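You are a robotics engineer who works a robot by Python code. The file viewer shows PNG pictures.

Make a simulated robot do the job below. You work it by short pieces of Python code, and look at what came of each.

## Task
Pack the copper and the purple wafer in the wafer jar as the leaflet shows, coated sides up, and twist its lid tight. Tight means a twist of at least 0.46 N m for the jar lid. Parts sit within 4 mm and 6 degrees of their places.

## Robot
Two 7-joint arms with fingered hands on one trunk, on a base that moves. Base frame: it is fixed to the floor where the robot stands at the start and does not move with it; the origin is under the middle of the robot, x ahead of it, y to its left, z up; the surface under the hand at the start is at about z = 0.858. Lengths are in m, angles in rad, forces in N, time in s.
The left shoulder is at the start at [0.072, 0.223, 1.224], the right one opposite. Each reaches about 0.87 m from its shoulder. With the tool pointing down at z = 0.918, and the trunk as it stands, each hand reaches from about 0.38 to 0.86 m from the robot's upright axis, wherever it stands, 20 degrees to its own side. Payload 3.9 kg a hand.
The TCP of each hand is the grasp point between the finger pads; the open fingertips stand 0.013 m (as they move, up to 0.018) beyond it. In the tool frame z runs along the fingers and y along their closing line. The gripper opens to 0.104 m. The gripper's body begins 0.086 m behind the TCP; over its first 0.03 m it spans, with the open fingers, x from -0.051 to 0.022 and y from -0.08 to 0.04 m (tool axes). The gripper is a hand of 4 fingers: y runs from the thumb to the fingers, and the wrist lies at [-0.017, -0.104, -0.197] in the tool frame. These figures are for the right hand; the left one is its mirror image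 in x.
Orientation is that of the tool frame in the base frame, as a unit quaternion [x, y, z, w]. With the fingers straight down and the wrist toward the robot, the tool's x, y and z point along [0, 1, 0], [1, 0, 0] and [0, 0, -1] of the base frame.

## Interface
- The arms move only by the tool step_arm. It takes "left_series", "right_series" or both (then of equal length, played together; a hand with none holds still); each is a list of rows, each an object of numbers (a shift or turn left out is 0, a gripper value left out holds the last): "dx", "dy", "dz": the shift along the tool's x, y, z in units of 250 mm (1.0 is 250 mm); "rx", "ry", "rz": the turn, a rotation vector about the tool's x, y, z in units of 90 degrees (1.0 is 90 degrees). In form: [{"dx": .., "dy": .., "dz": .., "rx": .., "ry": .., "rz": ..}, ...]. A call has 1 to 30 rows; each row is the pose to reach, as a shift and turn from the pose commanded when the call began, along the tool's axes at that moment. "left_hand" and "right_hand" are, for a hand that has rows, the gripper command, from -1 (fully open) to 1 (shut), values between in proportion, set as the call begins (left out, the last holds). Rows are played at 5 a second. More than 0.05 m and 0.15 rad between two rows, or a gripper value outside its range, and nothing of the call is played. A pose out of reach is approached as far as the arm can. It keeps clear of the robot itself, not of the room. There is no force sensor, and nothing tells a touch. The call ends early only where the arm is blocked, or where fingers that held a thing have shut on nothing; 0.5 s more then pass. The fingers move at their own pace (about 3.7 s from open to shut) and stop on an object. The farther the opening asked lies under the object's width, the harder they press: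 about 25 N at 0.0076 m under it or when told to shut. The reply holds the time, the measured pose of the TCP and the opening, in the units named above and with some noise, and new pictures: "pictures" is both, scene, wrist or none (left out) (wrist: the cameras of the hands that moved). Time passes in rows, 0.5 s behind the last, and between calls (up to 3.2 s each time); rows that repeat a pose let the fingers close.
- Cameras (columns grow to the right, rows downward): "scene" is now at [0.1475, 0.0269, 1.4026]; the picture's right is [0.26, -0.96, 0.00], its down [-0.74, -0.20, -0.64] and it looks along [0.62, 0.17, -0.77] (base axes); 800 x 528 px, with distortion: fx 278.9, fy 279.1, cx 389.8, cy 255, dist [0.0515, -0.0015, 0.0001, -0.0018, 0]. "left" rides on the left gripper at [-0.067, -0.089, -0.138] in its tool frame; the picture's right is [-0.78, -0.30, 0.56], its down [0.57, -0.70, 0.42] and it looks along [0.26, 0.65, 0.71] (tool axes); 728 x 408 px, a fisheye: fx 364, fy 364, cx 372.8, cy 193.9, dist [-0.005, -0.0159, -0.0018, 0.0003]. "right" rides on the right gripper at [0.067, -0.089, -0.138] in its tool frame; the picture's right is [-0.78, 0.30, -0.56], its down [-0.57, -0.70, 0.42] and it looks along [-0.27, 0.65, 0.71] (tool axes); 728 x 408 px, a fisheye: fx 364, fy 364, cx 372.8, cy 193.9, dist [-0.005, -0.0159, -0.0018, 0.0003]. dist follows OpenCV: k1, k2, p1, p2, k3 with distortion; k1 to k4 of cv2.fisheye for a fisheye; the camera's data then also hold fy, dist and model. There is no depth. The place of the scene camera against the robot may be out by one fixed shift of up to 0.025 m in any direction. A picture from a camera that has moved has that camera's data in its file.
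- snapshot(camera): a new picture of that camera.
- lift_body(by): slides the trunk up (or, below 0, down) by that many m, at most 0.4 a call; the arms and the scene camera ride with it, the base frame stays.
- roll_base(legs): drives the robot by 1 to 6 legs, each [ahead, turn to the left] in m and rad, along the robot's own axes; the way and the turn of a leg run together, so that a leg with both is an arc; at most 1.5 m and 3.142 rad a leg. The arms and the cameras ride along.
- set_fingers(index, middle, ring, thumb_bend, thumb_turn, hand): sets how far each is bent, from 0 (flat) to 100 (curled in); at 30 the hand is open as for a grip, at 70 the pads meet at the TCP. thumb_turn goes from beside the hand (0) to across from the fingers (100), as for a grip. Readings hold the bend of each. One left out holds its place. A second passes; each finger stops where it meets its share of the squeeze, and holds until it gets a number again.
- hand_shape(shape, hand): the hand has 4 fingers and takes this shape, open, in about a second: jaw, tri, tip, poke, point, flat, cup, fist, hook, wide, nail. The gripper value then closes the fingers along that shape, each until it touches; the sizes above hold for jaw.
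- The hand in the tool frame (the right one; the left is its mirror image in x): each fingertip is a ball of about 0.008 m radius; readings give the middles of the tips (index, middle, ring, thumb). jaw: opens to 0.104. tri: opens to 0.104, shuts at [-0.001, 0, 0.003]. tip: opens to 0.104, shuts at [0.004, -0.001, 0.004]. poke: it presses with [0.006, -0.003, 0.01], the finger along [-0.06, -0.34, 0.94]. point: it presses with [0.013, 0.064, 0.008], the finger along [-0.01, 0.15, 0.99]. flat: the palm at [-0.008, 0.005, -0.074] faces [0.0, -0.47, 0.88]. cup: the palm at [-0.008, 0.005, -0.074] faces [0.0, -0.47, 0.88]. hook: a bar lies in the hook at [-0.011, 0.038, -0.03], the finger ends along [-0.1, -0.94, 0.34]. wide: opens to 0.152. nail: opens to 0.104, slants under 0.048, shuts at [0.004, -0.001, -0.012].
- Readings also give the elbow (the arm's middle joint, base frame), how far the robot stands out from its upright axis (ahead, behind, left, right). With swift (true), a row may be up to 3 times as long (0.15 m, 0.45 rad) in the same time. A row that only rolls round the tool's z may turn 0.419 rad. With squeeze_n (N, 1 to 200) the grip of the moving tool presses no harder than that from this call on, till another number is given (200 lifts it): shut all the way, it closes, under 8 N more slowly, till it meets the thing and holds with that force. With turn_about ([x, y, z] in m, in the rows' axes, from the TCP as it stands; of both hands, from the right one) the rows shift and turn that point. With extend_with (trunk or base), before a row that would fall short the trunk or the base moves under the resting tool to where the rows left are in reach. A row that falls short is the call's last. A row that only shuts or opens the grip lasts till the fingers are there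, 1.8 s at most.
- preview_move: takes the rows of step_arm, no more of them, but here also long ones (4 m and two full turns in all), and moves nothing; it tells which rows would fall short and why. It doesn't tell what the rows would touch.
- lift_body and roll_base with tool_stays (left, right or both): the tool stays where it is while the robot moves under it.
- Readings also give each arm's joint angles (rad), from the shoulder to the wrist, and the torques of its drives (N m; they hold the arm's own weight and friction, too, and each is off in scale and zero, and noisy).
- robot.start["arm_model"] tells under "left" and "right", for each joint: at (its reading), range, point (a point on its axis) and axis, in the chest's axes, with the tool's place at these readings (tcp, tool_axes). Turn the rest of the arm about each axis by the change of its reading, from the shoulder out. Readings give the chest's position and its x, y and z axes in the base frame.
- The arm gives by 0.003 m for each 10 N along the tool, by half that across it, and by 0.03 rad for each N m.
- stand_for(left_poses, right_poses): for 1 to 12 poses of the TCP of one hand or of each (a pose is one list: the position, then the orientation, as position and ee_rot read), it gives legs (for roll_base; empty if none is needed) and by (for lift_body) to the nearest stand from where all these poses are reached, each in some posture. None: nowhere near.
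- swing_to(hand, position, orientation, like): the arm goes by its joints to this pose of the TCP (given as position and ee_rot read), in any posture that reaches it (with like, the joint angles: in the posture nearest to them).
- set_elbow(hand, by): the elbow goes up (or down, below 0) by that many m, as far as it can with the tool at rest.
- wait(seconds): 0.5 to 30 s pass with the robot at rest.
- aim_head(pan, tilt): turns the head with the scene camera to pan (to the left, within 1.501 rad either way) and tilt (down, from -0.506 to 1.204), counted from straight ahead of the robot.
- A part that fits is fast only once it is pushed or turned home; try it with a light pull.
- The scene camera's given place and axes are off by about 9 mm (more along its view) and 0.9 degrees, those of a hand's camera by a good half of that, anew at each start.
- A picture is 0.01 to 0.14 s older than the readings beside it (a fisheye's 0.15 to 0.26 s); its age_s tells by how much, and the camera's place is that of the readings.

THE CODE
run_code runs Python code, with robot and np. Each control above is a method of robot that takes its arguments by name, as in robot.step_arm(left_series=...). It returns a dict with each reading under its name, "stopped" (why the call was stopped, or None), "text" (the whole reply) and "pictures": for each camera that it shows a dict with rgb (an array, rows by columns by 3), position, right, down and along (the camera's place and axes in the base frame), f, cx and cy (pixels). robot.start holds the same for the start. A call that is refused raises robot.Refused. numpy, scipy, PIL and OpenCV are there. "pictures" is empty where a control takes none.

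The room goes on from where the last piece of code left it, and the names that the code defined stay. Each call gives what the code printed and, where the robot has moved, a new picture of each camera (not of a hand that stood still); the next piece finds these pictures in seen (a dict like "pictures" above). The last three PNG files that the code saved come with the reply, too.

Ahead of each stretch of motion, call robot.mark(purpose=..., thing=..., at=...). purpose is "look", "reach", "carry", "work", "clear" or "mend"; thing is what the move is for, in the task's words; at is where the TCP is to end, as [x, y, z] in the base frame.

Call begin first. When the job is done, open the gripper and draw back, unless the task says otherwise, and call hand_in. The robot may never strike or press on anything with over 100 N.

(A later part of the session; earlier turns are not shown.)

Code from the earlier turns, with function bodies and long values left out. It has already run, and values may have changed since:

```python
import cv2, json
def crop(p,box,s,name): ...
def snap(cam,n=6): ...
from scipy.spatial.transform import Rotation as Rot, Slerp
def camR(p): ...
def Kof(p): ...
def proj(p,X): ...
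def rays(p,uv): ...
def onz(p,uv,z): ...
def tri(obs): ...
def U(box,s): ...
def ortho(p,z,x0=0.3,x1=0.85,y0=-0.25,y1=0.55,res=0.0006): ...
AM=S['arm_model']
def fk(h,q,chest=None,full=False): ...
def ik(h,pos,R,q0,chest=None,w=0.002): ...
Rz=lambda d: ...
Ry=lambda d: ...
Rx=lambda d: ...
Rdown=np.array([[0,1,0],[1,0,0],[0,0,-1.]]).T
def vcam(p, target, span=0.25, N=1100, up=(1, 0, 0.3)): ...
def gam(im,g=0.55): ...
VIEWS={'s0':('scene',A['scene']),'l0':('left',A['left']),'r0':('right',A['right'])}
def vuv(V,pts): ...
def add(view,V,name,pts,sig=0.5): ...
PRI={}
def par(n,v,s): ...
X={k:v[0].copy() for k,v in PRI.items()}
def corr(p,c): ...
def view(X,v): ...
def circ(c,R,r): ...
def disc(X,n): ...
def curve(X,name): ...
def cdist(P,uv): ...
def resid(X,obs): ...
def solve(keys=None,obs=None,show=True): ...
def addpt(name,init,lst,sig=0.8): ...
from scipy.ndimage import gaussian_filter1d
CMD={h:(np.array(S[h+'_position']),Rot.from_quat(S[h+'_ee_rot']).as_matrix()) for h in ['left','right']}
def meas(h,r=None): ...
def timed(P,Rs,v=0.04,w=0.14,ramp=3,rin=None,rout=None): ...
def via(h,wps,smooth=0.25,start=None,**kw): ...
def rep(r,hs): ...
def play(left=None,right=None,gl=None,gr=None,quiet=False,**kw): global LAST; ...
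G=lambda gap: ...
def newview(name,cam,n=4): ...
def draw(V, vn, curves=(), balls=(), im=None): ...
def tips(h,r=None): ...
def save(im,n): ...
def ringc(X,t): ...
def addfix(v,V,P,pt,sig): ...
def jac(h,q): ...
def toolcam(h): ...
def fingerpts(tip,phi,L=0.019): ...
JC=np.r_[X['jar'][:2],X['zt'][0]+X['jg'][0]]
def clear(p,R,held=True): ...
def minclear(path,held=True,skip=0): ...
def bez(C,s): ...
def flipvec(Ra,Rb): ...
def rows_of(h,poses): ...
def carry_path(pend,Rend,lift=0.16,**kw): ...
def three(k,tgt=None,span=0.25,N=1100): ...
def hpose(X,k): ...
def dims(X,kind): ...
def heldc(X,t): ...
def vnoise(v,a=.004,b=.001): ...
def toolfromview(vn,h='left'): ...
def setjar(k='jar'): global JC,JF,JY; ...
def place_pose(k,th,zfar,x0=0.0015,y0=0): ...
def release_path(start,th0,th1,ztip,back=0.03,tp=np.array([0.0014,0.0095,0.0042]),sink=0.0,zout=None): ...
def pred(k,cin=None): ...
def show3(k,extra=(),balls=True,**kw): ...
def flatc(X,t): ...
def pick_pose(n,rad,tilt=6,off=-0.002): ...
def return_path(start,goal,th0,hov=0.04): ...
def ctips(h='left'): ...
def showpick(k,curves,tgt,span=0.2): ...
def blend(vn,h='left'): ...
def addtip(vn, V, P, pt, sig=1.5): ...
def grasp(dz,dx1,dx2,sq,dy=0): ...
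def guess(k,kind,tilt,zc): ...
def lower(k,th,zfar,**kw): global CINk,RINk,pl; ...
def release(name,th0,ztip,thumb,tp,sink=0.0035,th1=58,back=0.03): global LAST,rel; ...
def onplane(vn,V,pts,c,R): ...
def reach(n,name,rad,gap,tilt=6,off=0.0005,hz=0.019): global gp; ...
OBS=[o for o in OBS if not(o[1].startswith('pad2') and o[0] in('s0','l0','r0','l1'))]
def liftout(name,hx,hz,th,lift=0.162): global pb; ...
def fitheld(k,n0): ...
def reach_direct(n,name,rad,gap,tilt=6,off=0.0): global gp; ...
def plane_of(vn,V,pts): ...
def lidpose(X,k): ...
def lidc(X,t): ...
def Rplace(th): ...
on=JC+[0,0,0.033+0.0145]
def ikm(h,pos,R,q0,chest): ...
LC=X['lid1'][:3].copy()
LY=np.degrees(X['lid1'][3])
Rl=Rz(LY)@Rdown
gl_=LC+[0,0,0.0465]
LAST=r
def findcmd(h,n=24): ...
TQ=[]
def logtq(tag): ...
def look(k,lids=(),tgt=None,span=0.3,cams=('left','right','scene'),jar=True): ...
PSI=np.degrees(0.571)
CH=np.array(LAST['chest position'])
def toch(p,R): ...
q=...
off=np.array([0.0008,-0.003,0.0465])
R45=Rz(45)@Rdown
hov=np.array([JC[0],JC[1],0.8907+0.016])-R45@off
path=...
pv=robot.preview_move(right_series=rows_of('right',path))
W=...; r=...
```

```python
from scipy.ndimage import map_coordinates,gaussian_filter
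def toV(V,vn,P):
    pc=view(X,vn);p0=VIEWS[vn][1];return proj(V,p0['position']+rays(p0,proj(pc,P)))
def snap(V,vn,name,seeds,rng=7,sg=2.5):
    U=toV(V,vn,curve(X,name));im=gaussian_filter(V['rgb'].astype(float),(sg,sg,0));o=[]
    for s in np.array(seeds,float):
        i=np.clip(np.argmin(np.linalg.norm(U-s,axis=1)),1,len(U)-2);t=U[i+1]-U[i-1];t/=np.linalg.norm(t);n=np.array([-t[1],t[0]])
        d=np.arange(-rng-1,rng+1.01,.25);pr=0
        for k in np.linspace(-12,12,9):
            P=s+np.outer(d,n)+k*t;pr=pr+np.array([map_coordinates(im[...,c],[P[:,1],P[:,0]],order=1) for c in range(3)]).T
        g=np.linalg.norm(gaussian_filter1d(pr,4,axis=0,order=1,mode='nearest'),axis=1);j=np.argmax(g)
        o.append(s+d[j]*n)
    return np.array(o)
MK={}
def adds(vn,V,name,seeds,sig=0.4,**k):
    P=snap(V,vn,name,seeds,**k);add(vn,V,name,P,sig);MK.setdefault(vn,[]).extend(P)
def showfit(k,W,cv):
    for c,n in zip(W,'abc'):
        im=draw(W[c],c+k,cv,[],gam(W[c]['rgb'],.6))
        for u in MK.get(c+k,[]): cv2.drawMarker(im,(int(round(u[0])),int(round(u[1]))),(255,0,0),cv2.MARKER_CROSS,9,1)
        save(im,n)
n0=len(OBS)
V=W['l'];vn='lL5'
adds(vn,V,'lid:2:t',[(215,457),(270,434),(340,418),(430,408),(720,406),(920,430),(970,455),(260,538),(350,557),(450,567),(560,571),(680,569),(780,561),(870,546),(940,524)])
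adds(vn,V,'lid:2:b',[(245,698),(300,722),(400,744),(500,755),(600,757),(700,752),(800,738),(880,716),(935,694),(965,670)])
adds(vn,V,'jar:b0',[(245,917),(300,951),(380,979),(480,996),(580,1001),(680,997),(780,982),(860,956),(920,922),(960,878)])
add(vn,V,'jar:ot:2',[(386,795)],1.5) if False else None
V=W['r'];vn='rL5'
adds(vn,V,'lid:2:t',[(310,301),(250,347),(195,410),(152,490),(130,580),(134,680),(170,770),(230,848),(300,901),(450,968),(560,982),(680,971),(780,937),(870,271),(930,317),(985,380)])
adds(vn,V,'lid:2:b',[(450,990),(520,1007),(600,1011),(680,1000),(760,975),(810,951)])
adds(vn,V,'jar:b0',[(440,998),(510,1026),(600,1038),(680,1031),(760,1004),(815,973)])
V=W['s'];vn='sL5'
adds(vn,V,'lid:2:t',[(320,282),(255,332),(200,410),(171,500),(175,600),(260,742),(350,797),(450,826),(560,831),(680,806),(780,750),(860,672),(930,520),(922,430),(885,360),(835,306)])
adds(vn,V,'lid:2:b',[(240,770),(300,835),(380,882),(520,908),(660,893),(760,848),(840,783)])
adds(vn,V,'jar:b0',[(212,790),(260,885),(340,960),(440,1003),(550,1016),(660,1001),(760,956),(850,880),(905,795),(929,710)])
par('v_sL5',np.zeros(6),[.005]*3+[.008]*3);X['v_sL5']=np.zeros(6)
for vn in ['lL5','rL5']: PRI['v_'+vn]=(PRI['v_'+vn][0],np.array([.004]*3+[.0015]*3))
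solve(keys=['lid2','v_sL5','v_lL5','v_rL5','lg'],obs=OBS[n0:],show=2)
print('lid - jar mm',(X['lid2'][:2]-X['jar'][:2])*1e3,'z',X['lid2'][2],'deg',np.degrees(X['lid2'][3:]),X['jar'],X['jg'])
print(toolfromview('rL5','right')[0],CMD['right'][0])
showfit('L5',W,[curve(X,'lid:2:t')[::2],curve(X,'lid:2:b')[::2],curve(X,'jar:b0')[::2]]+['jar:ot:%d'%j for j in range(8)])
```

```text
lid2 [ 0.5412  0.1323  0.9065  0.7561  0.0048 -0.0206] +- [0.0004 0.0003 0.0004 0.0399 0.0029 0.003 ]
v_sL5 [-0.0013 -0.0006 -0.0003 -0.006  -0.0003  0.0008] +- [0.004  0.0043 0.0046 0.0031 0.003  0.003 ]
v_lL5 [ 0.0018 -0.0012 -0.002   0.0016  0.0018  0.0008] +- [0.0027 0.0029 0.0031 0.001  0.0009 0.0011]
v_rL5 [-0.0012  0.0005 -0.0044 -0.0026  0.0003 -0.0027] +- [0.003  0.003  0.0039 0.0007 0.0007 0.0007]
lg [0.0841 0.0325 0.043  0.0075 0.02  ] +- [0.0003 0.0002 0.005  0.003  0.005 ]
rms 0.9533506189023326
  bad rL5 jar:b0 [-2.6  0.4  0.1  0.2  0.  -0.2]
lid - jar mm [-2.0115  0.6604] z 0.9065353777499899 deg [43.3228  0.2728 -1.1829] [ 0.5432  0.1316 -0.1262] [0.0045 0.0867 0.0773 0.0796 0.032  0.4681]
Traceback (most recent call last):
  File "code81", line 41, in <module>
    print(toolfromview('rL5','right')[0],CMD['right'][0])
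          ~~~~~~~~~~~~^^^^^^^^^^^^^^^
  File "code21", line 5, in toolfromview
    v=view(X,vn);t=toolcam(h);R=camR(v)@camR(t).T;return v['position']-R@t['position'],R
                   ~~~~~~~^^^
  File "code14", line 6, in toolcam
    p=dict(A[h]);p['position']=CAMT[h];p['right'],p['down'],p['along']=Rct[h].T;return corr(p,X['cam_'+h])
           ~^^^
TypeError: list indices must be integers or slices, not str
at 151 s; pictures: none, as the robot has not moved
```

```python
A={c:VIEWS[c[0]+'L5'][1] for c in ['left','right','scene']}
for i,o in enumerate(OBS):
    if o[0]=='rL5' and o[1]=='jar:b0' and len(o[2])==6: OBS[i]=(o[0],o[1],o[2][1:],o[3])
solve(keys=['lid2','v_sL5','v_lL5','v_rL5','lg'],obs=OBS[n0:],show=2)
print('lid - jar mm',(X['lid2'][:2]-X['jar'][:2])*1e3,'z',X['lid2'][2],'deg',np.degrees(X['lid2'][3:]),X['jar'],X['jg'])
print(toolfromview('rL5','right')[0],CMD['right'][0])
showfit('L5',W,[curve(X,'lid:2:t')[::2],curve(X,'lid:2:b')[::2],curve(X,'jar:b0')[::2],curve(X,'jar:ot')[::2]]+['jar:ot:%d'%j for j in range(8)])
```

```text
lid2 [ 0.5414  0.1319  0.9063  0.756   0.0047 -0.0214] +- [0.0004 0.0003 0.0004 0.0399 0.0029 0.003 ]
v_sL5 [-0.0005 -0.0014  0.0005 -0.005   0.0002  0.0005] +- [0.004  0.0043 0.0046 0.0031 0.003  0.003 ]
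v_lL5 [ 0.0014 -0.0012 -0.0021  0.0017  0.0017  0.0011] +- [0.0027 0.003  0.0031 0.001  0.0009 0.0011]
v_rL5 [-0.0021  0.0008 -0.005  -0.0025  0.0005 -0.0025] +- [0.0031 0.0031 0.004  0.0007 0.0007 0.0007]
lg [0.0841 0.0325 0.043  0.0075 0.02  ] +- [0.0003 0.0002 0.005  0.003  0.005 ]
rms 0.6492204311443927
lid - jar mm [-1.8049  0.2325] z 0.9063174383928367 deg [43.3152  0.2709 -1.2265] [ 0.5432  0.1316 -0.1262] [0.0045 0.0867 0.0773 0.0796 0.032  0.4681]
[0.5445 0.1329 0.9522] [0.5459 0.1332 0.9532]
at 151 s; pictures: a.png, b.png, c.png
```

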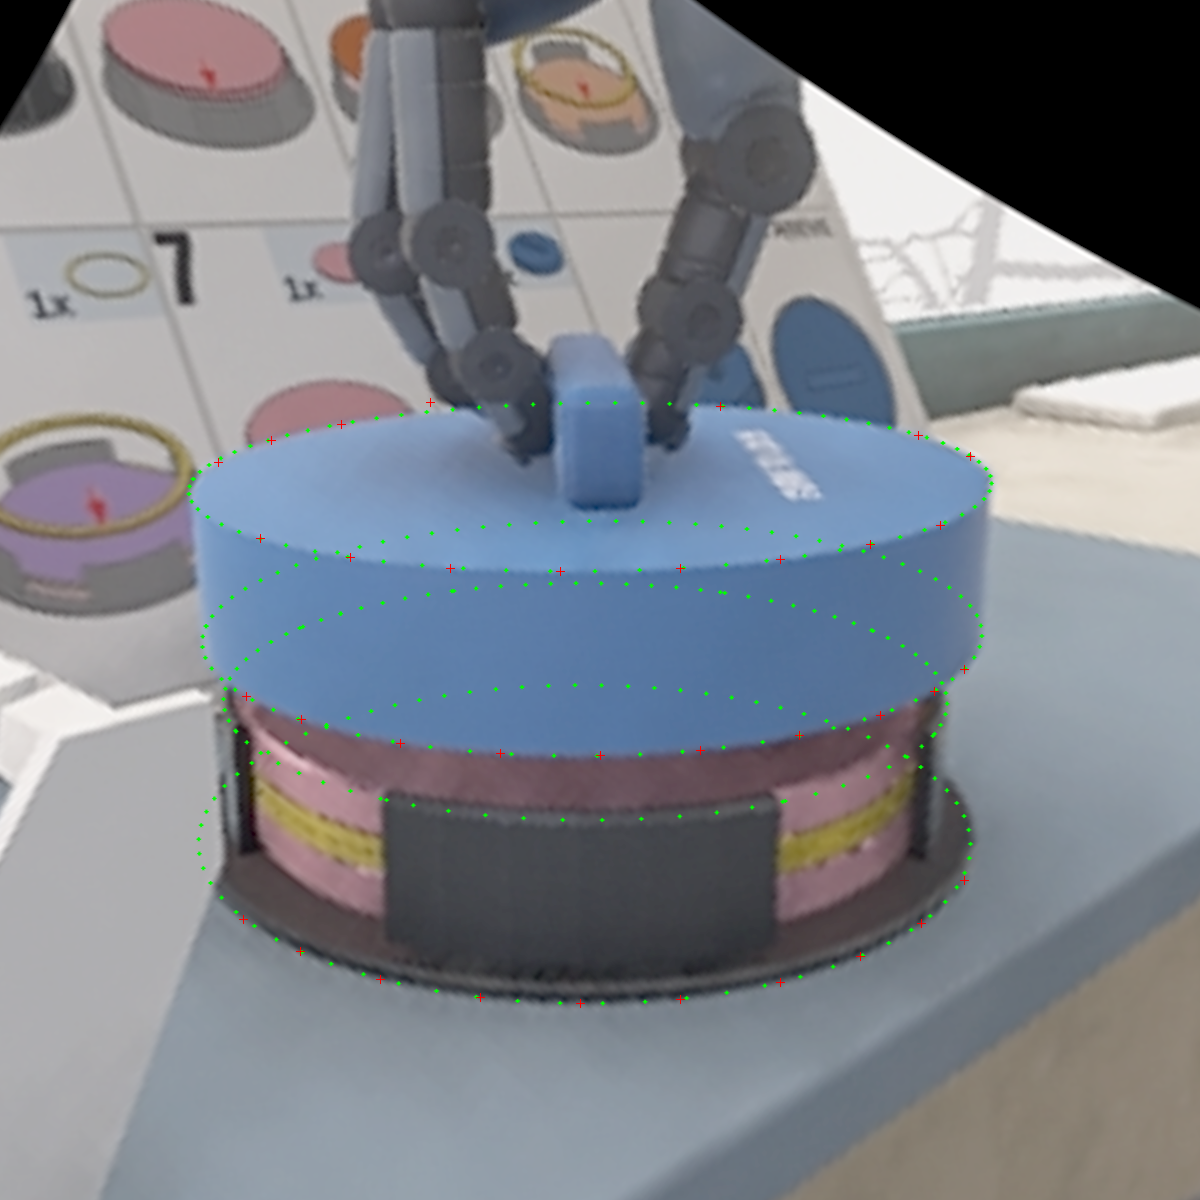

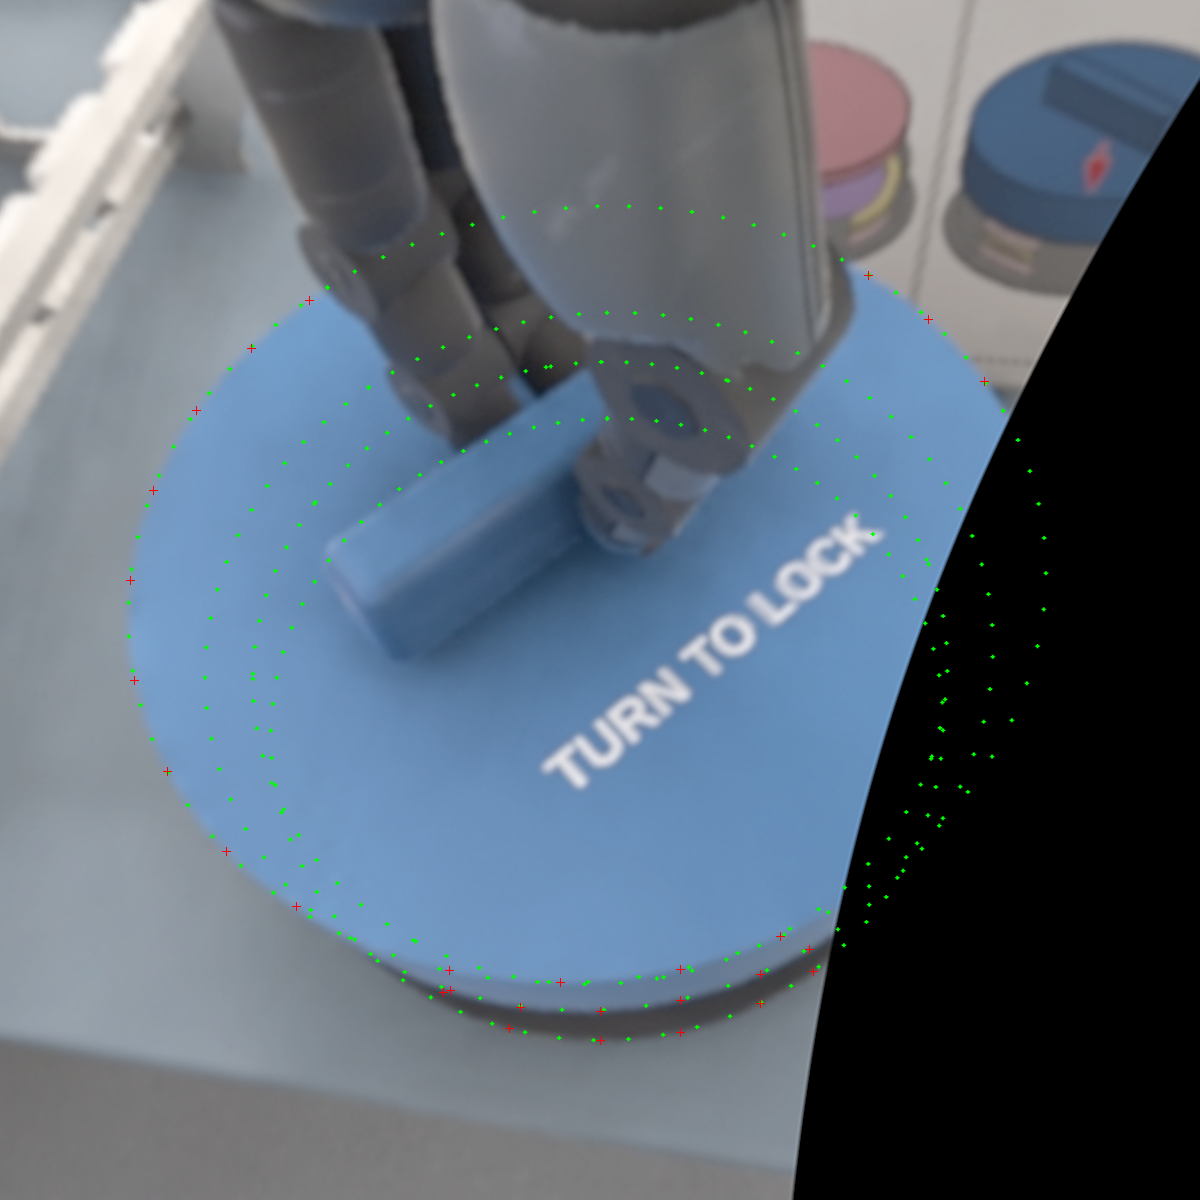

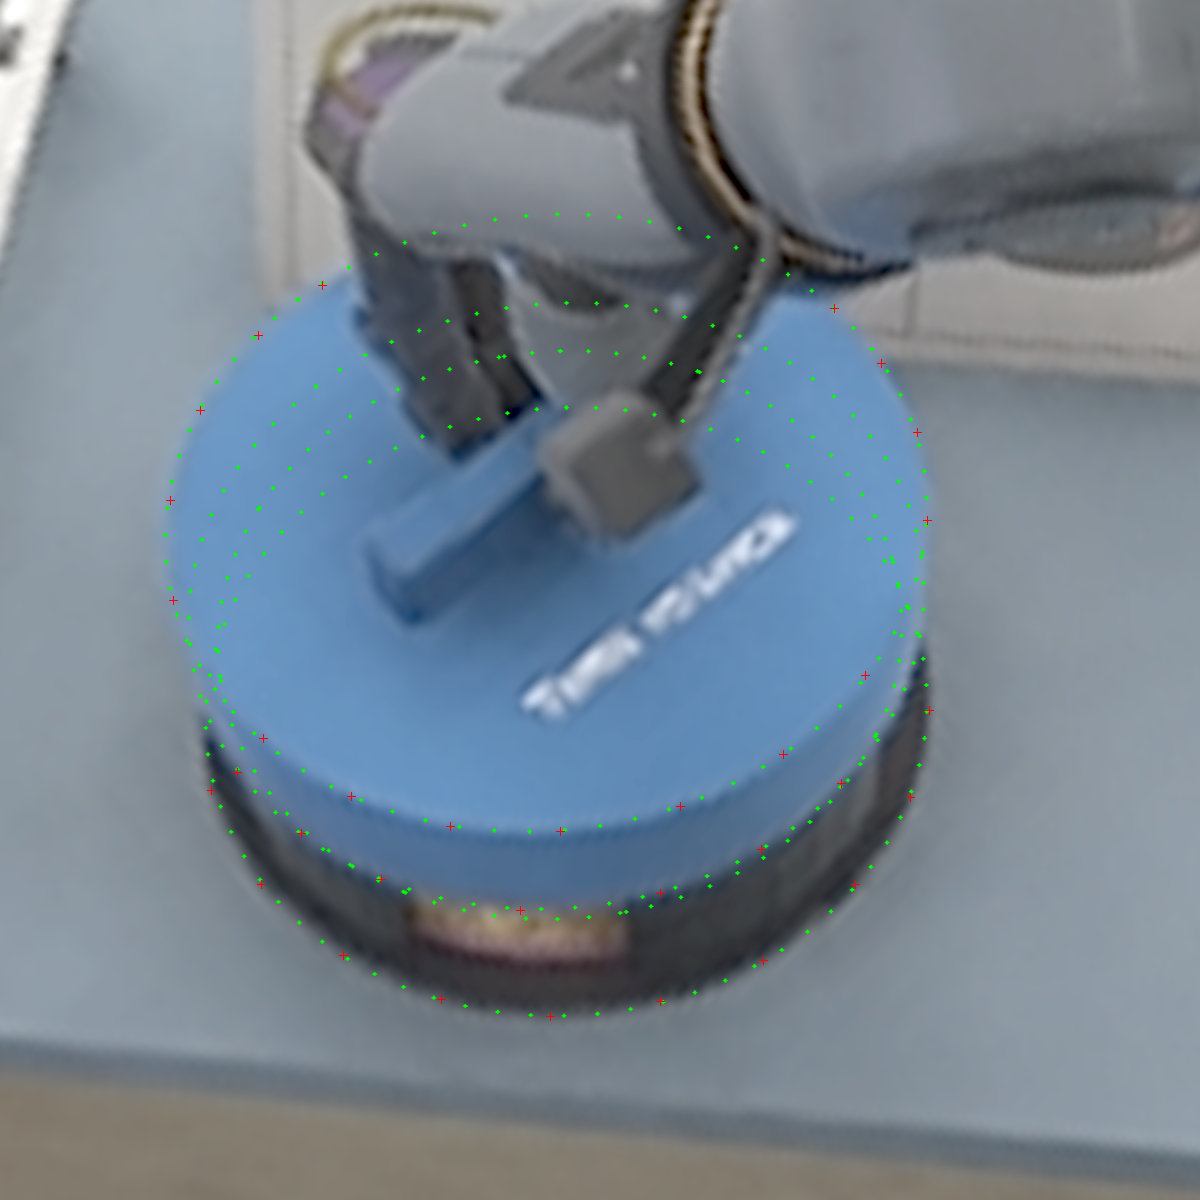

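```python
cL,RL=lidpose(X,'2');p0_,R0_=CMD['right']
offT=R0_.T@(cL-p0_);dR=Rot.align_vectors([[0,0,1]],[RL[:,2]])[0];dR=Rot.from_rotvec(dR.as_rotvec()*0.85).as_matrix()
RT=dR@R0_;print(offT)
AX=np.array([JC[0],JC[1]])
def lidcmd(z,turn=0):
    R=Rz(-turn)@RT;return np.array([AX[0],AX[1],z])-R@offT,R
robot.mark(purpose='carry',thing='jar lid',at=[float(x) for x in lidcmd(0.864)[0]])
r=play(right=[lidcmd(z) for z in [0.902,0.896,0.891,0.887,0.884]]);logtq('in')
par('lid3',[*AX,0.884,np.radians(43),0,0],[.005,.005,.005,.1,.1,.1]);X['lid3']=PRI['lid3'][0].copy()
def look2(k,l,span=0.27):
    W={}
    for c in ['left','right','scene']:
        vn=c[0]+k;p=newview(vn,c)
        if c=='right': blend(vn,c)
        else:
            p0=dict(VIEWS[c[0]+'L5'][1]);p0['rgb']=p['rgb'];p=p0;VIEWS[vn]=(c,p)
            X['v_'+vn]=X['v_'+c[0]+'L5'].copy();par('v_'+vn,X['v_'+vn],[.001]*3+[.0005]*3)
        W[c[0]]=vcam(p,JC+[0,0,.04],span,1200,up=(1,0,.3) if c!='left' else (0,0,1))
    showfit(k,W,[curve(X,'lid:%s:t'%l)[::3],curve(X,'lid:%s:b'%l)[::3],'lid:%s:ft'%l,'lid:%s:kt'%l,curve(X,'jar:b0')[::3]])
    return W
W=look2('L6','3')
```

```text
[ 0.0022 -0.0041  0.0469]
t 152.1 stopped None chest [0.001, 0.0007, 1.3442] base [0.0029, -0.0001, 0.569]
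right [0.5489 0.1319 0.9294] err mm [ 1.4 -0.2 -1.5] rot err deg [-0.26  0.03 -0.03] gap 0.0079 [68.0, 69.0, 69.0, 63.0, 100.0]
  tips [[0.0082, 0.0097, 0.004], [-0.0107, 0.0095, 0.0042], [-0.0296, 0.0092, 0.0001], [0.0007, -0.0158, 0.002]]
  q [0.983, 1.215, -1.419, 1.805, -2.417, 0.653, -2.094] tq [14.84, 6.19, 8.76, 1.14, 0.37, -0.43, 0.13] elbow [0.4599, -0.2466, 1.3137]
at 152 s; pictures: scene, right, a.png, b.png, c.png
```

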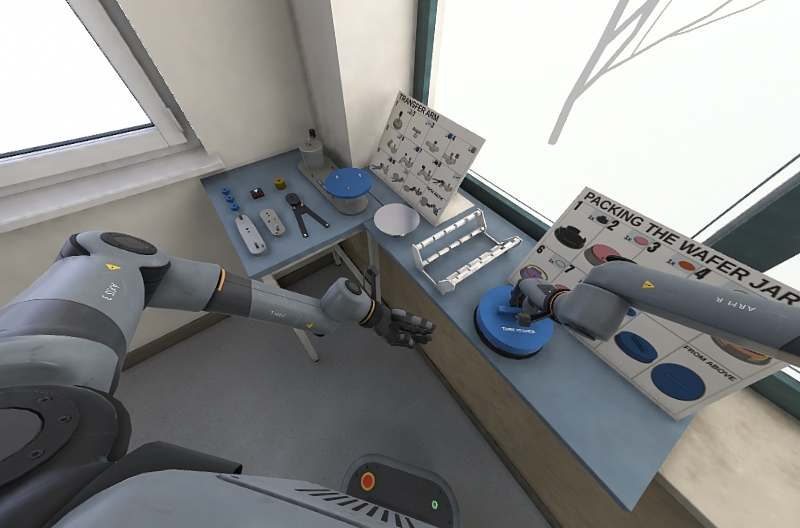

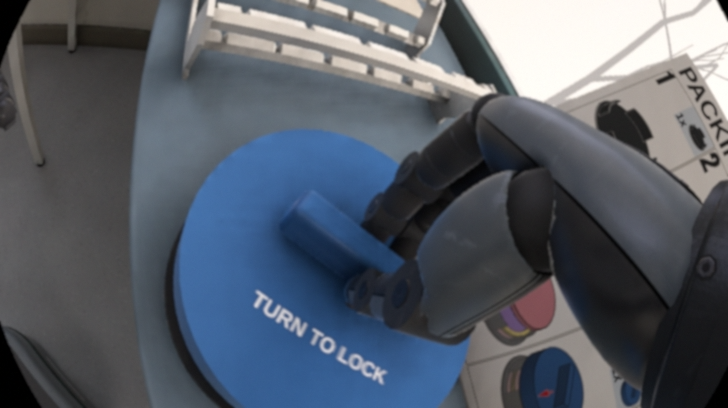

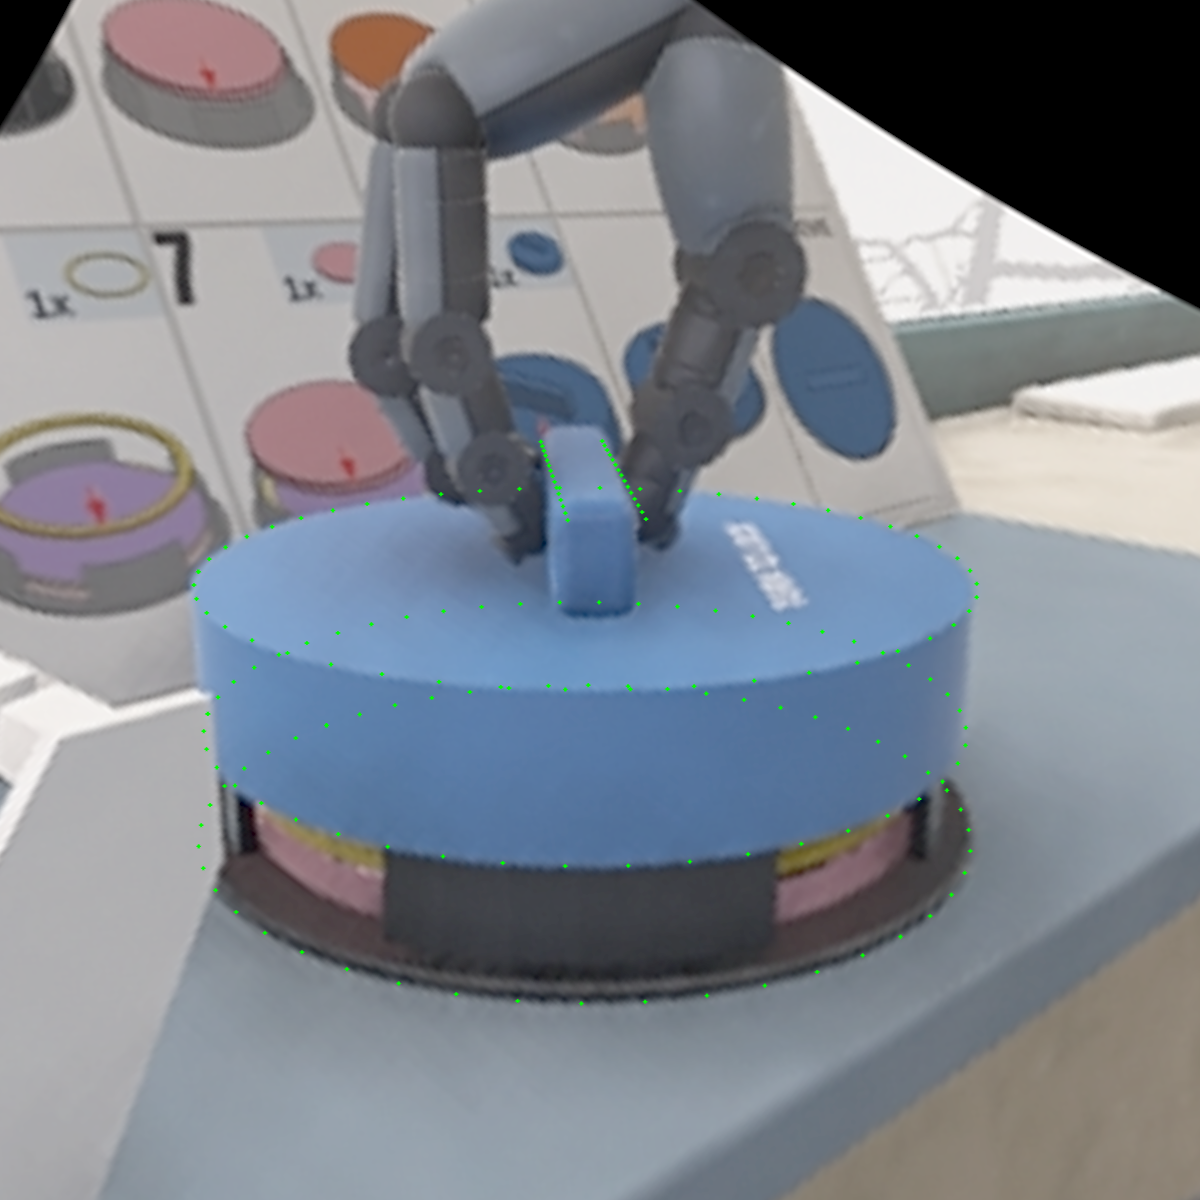

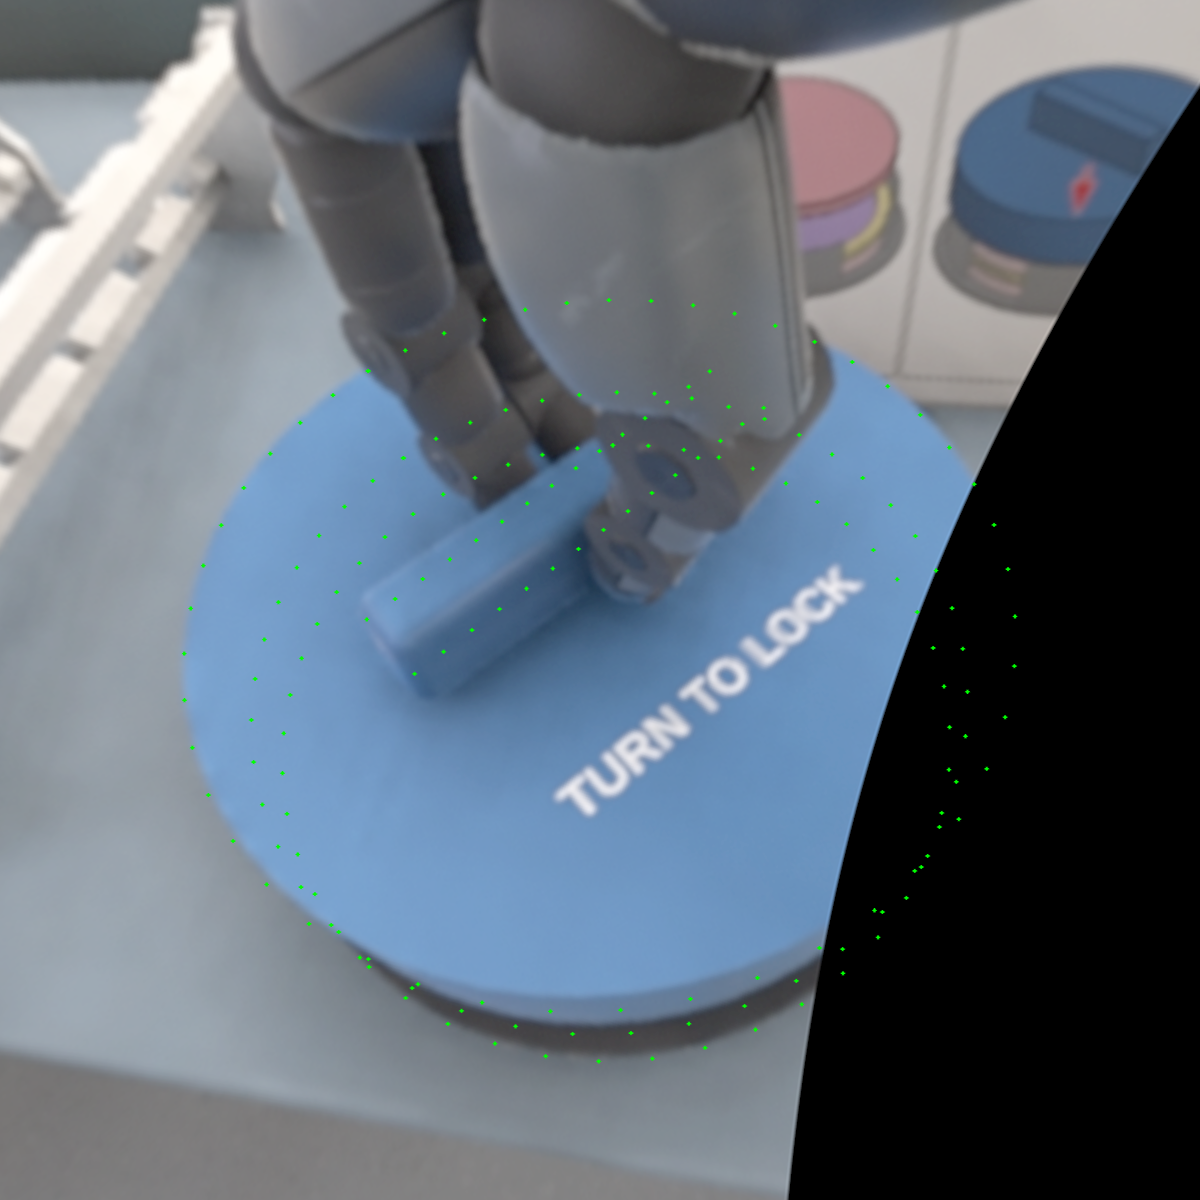

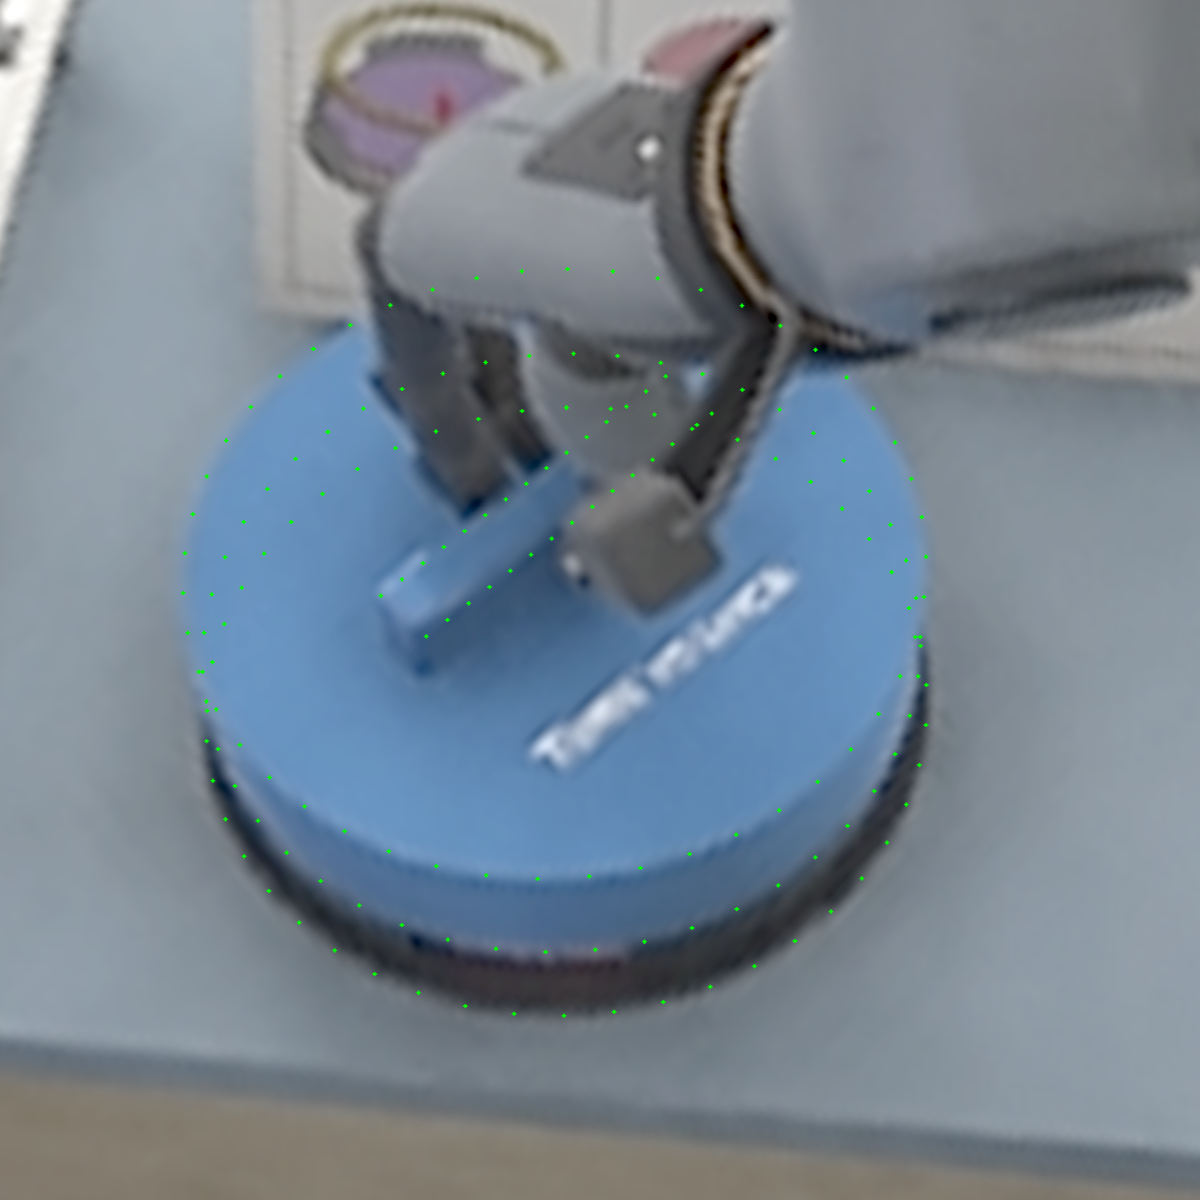

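```python
r=play(right=[lidcmd(z) for z in [0.880,0.875,0.871,0.868,0.8655]]);logtq('seat')
def wrench(i,j,dof=(0,1,2,3,4,5)):
    q=TQ[j][1];J=jac('right',q);J=np.r_[Rz(PSI)@J[:3],Rz(PSI)@J[3:]]
    sg=np.array([.4,.35,.25,.15,.06,.06,.04])*1.4;d=TQ[j][2]-TQ[i][2];pri=np.array([4,4,30,.1,.1,1.])
    M=np.r_[J.T/sg[:,None],np.diag(1/pri)];w=np.linalg.lstsq(M,np.r_[d/sg,np.zeros(6)],rcond=None)[0]
    print('hand on lid F',w[:3].round(1),'M',w[3:].round(2),'+-',np.sqrt(np.diag(np.linalg.inv(M.T@M))).round(2));return J
print(wrench(-2,-1).T.round(3))
X['lid3'][2]=0.8655
W=look2('L7','3')
```

```text
t 154.0 stopped None chest [0.0013, 0.0007, 1.3441] base [0.0029, -0.0001, 0.569]
right [0.5478 0.131  0.9111] err mm [ 0.3 -1.1 -1.3] rot err deg [-0.26  0.03 -0.03] gap 0.0079 [68.0, 69.0, 69.0, 63.0, 100.0]
  tips [[0.0082, 0.0097, 0.004], [-0.0107, 0.0095, 0.0042], [-0.0296, 0.0092, 0.0001], [0.0007, -0.0158, 0.002]]
  q [0.955, 1.183, -1.421, 1.772, -2.459, 0.637, -2.075] tq [16.78, 6.61, 9.38, 1.32, 0.46, -0.61, 0.11] elbow [0.4591, -0.2426, 1.3025]
hand on lid F [-0.2 -0.5  3.1] M [0.   0.04 0.05] +- [0.46 0.83 1.1  0.09 0.09 0.08]
[[ 0.281  0.343  0.441  0.516 -0.804  0.295]
 [ 0.437 -0.433  0.087 -0.356 -0.515 -0.78 ]
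 [ 0.223  0.35   0.395  0.894 -0.432 -0.122]
 [-0.476  0.196  0.081  0.311  0.399  0.863]
 [-0.164  0.026  0.001  0.139  0.879 -0.456]
 [ 0.075 -0.196 -0.065 -0.834 -0.144 -0.532]
 [-0.015  0.034  0.011  0.429  0.436 -0.791]]
at 154 s; pictures: scene, right, a.png, b.png, c.png
```

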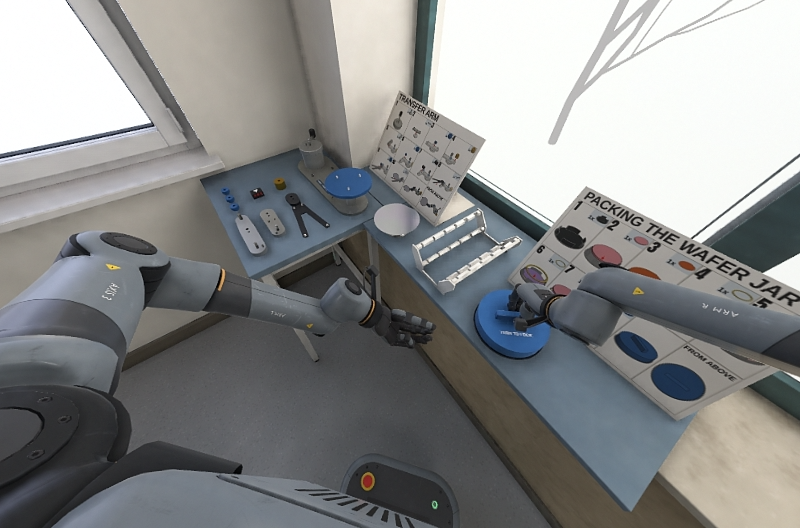

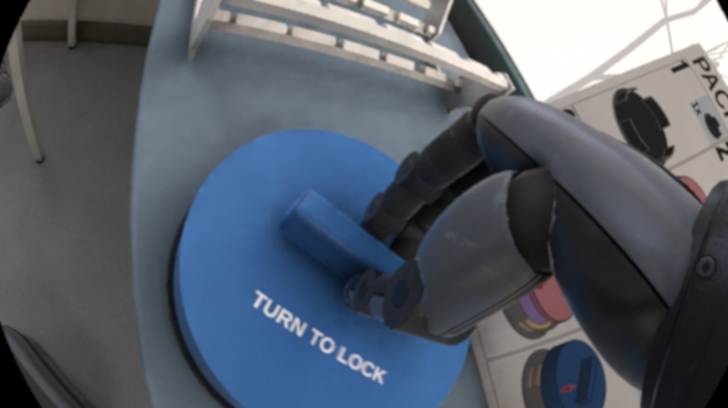

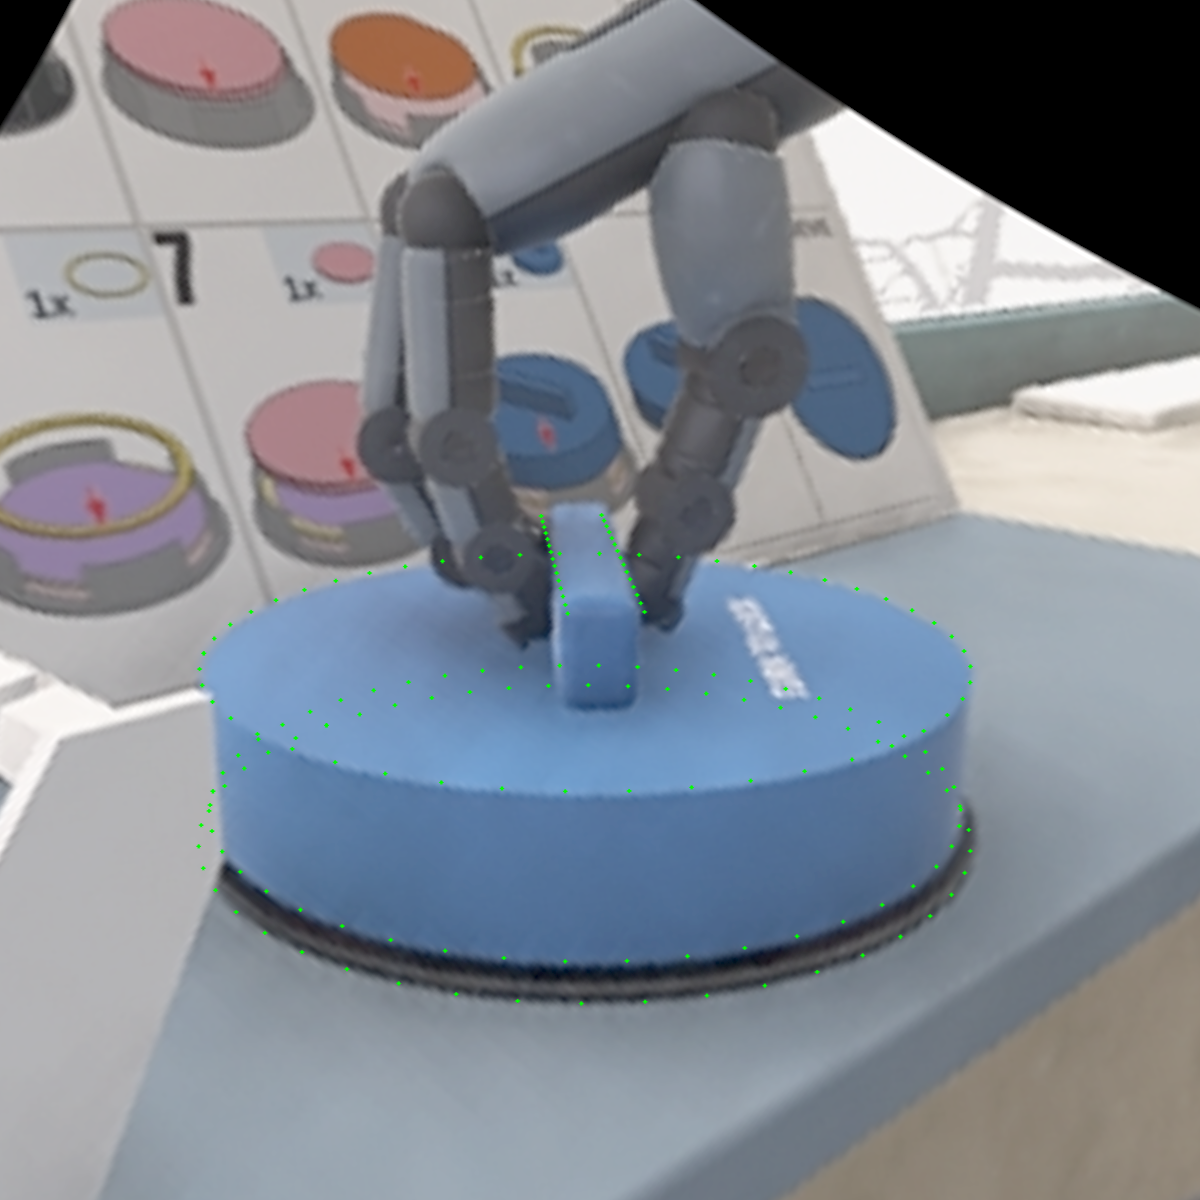

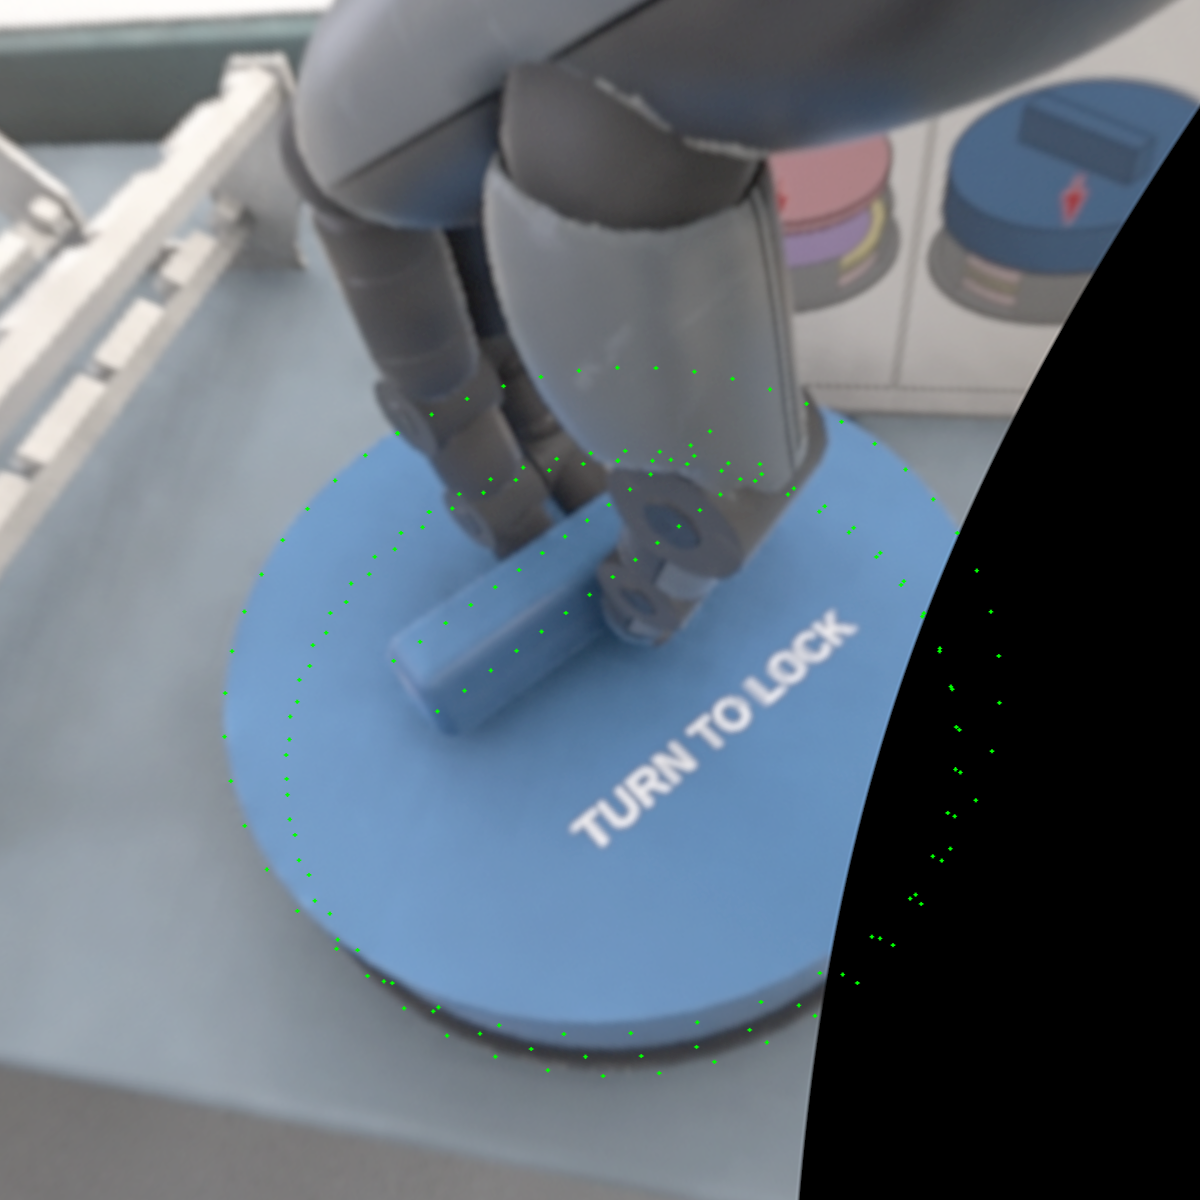

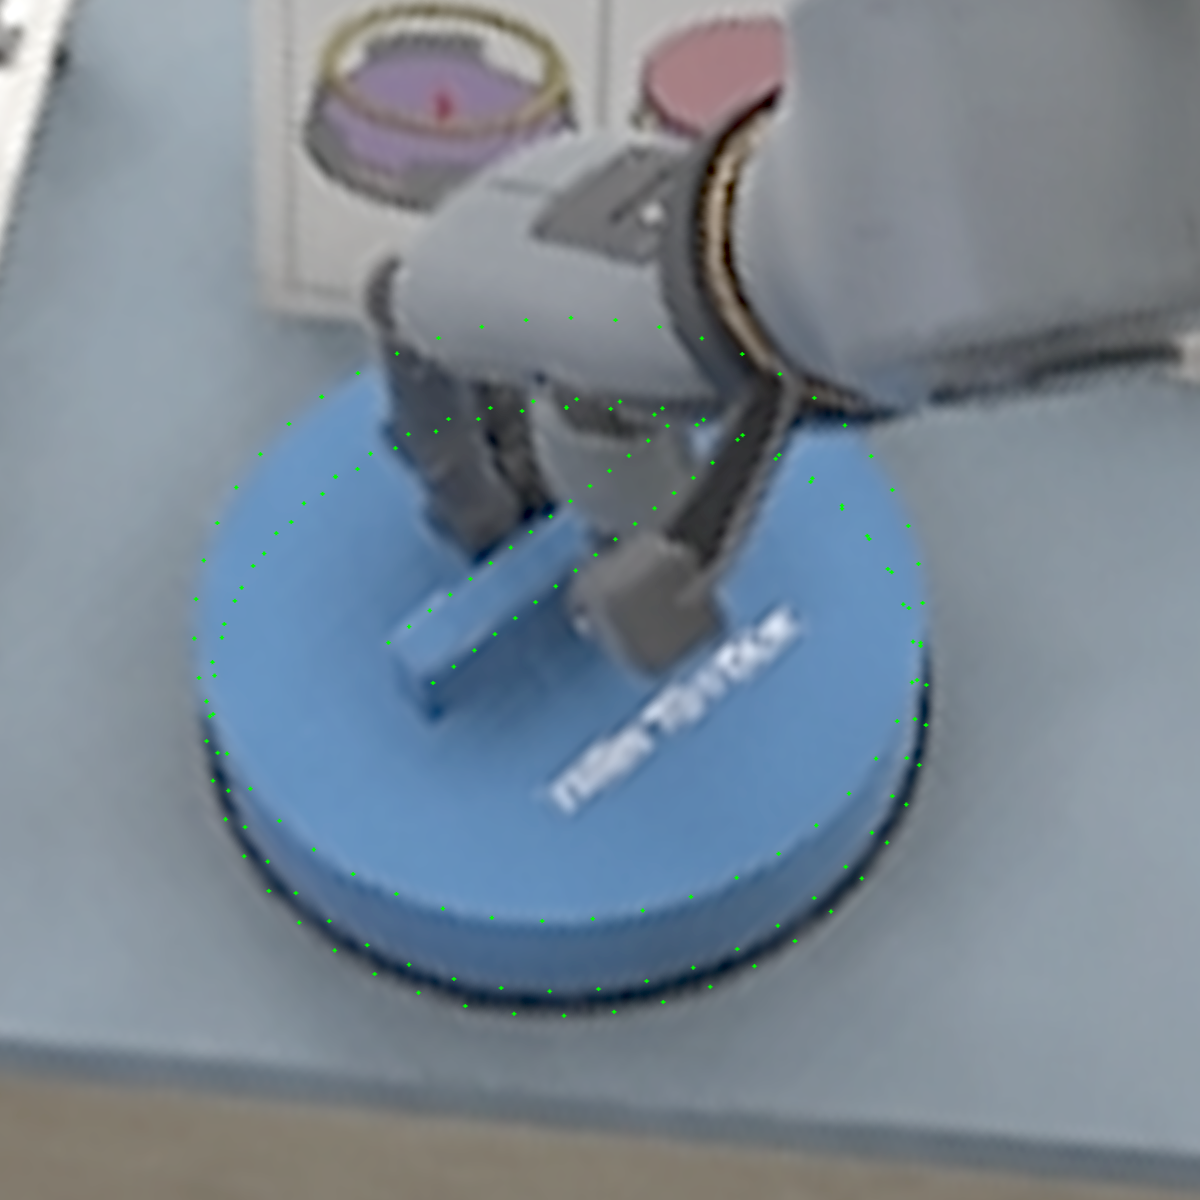

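```python
robot.mark(purpose='work',thing='jar lid',at=[float(x) for x in lidcmd(0.8615)[0]])
r=play(right=[lidcmd(z) for z in [0.8635,0.8615]]);logtq('press')
wrench(-2,-1);wrench(-3,-1)
X['lid3'][2]=0.8632
W=look2('L8','3')
```

```text
t 154.6 stopped None chest [0.0003, 0.0005, 1.3443] base [0.0029, -0.0001, 0.569]
right [0.5481 0.1333 0.9125] err mm [0.6 1.2 4.1] rot err deg [-0.2  -0.12 -0.03] gap 0.0079 [68.0, 69.0, 69.0, 63.0, 100.0]
  tips [[0.0082, 0.0097, 0.004], [-0.0107, 0.0095, 0.0042], [-0.0296, 0.0092, 0.0001], [0.0007, -0.0158, 0.002]]
  q [0.951, 1.178, -1.419, 1.766, -2.466, 0.635, -2.072] tq [12.72, 5.11, 7.23, 1.43, 0.46, -0.12, 0.1] elbow [0.4585, -0.2362, 1.3011]
hand on lid F [-1.   0.2 -6.6] M [-0.04 -0.09 -0.09] +- [0.46 0.83 1.1  0.09 0.09 0.08]
hand on lid F [-1.2 -0.2 -3.5] M [-0.04 -0.05 -0.03] +- [0.46 0.83 1.1  0.09 0.09 0.08]
at 155 s; pictures: scene, a.png, b.png, c.png
```

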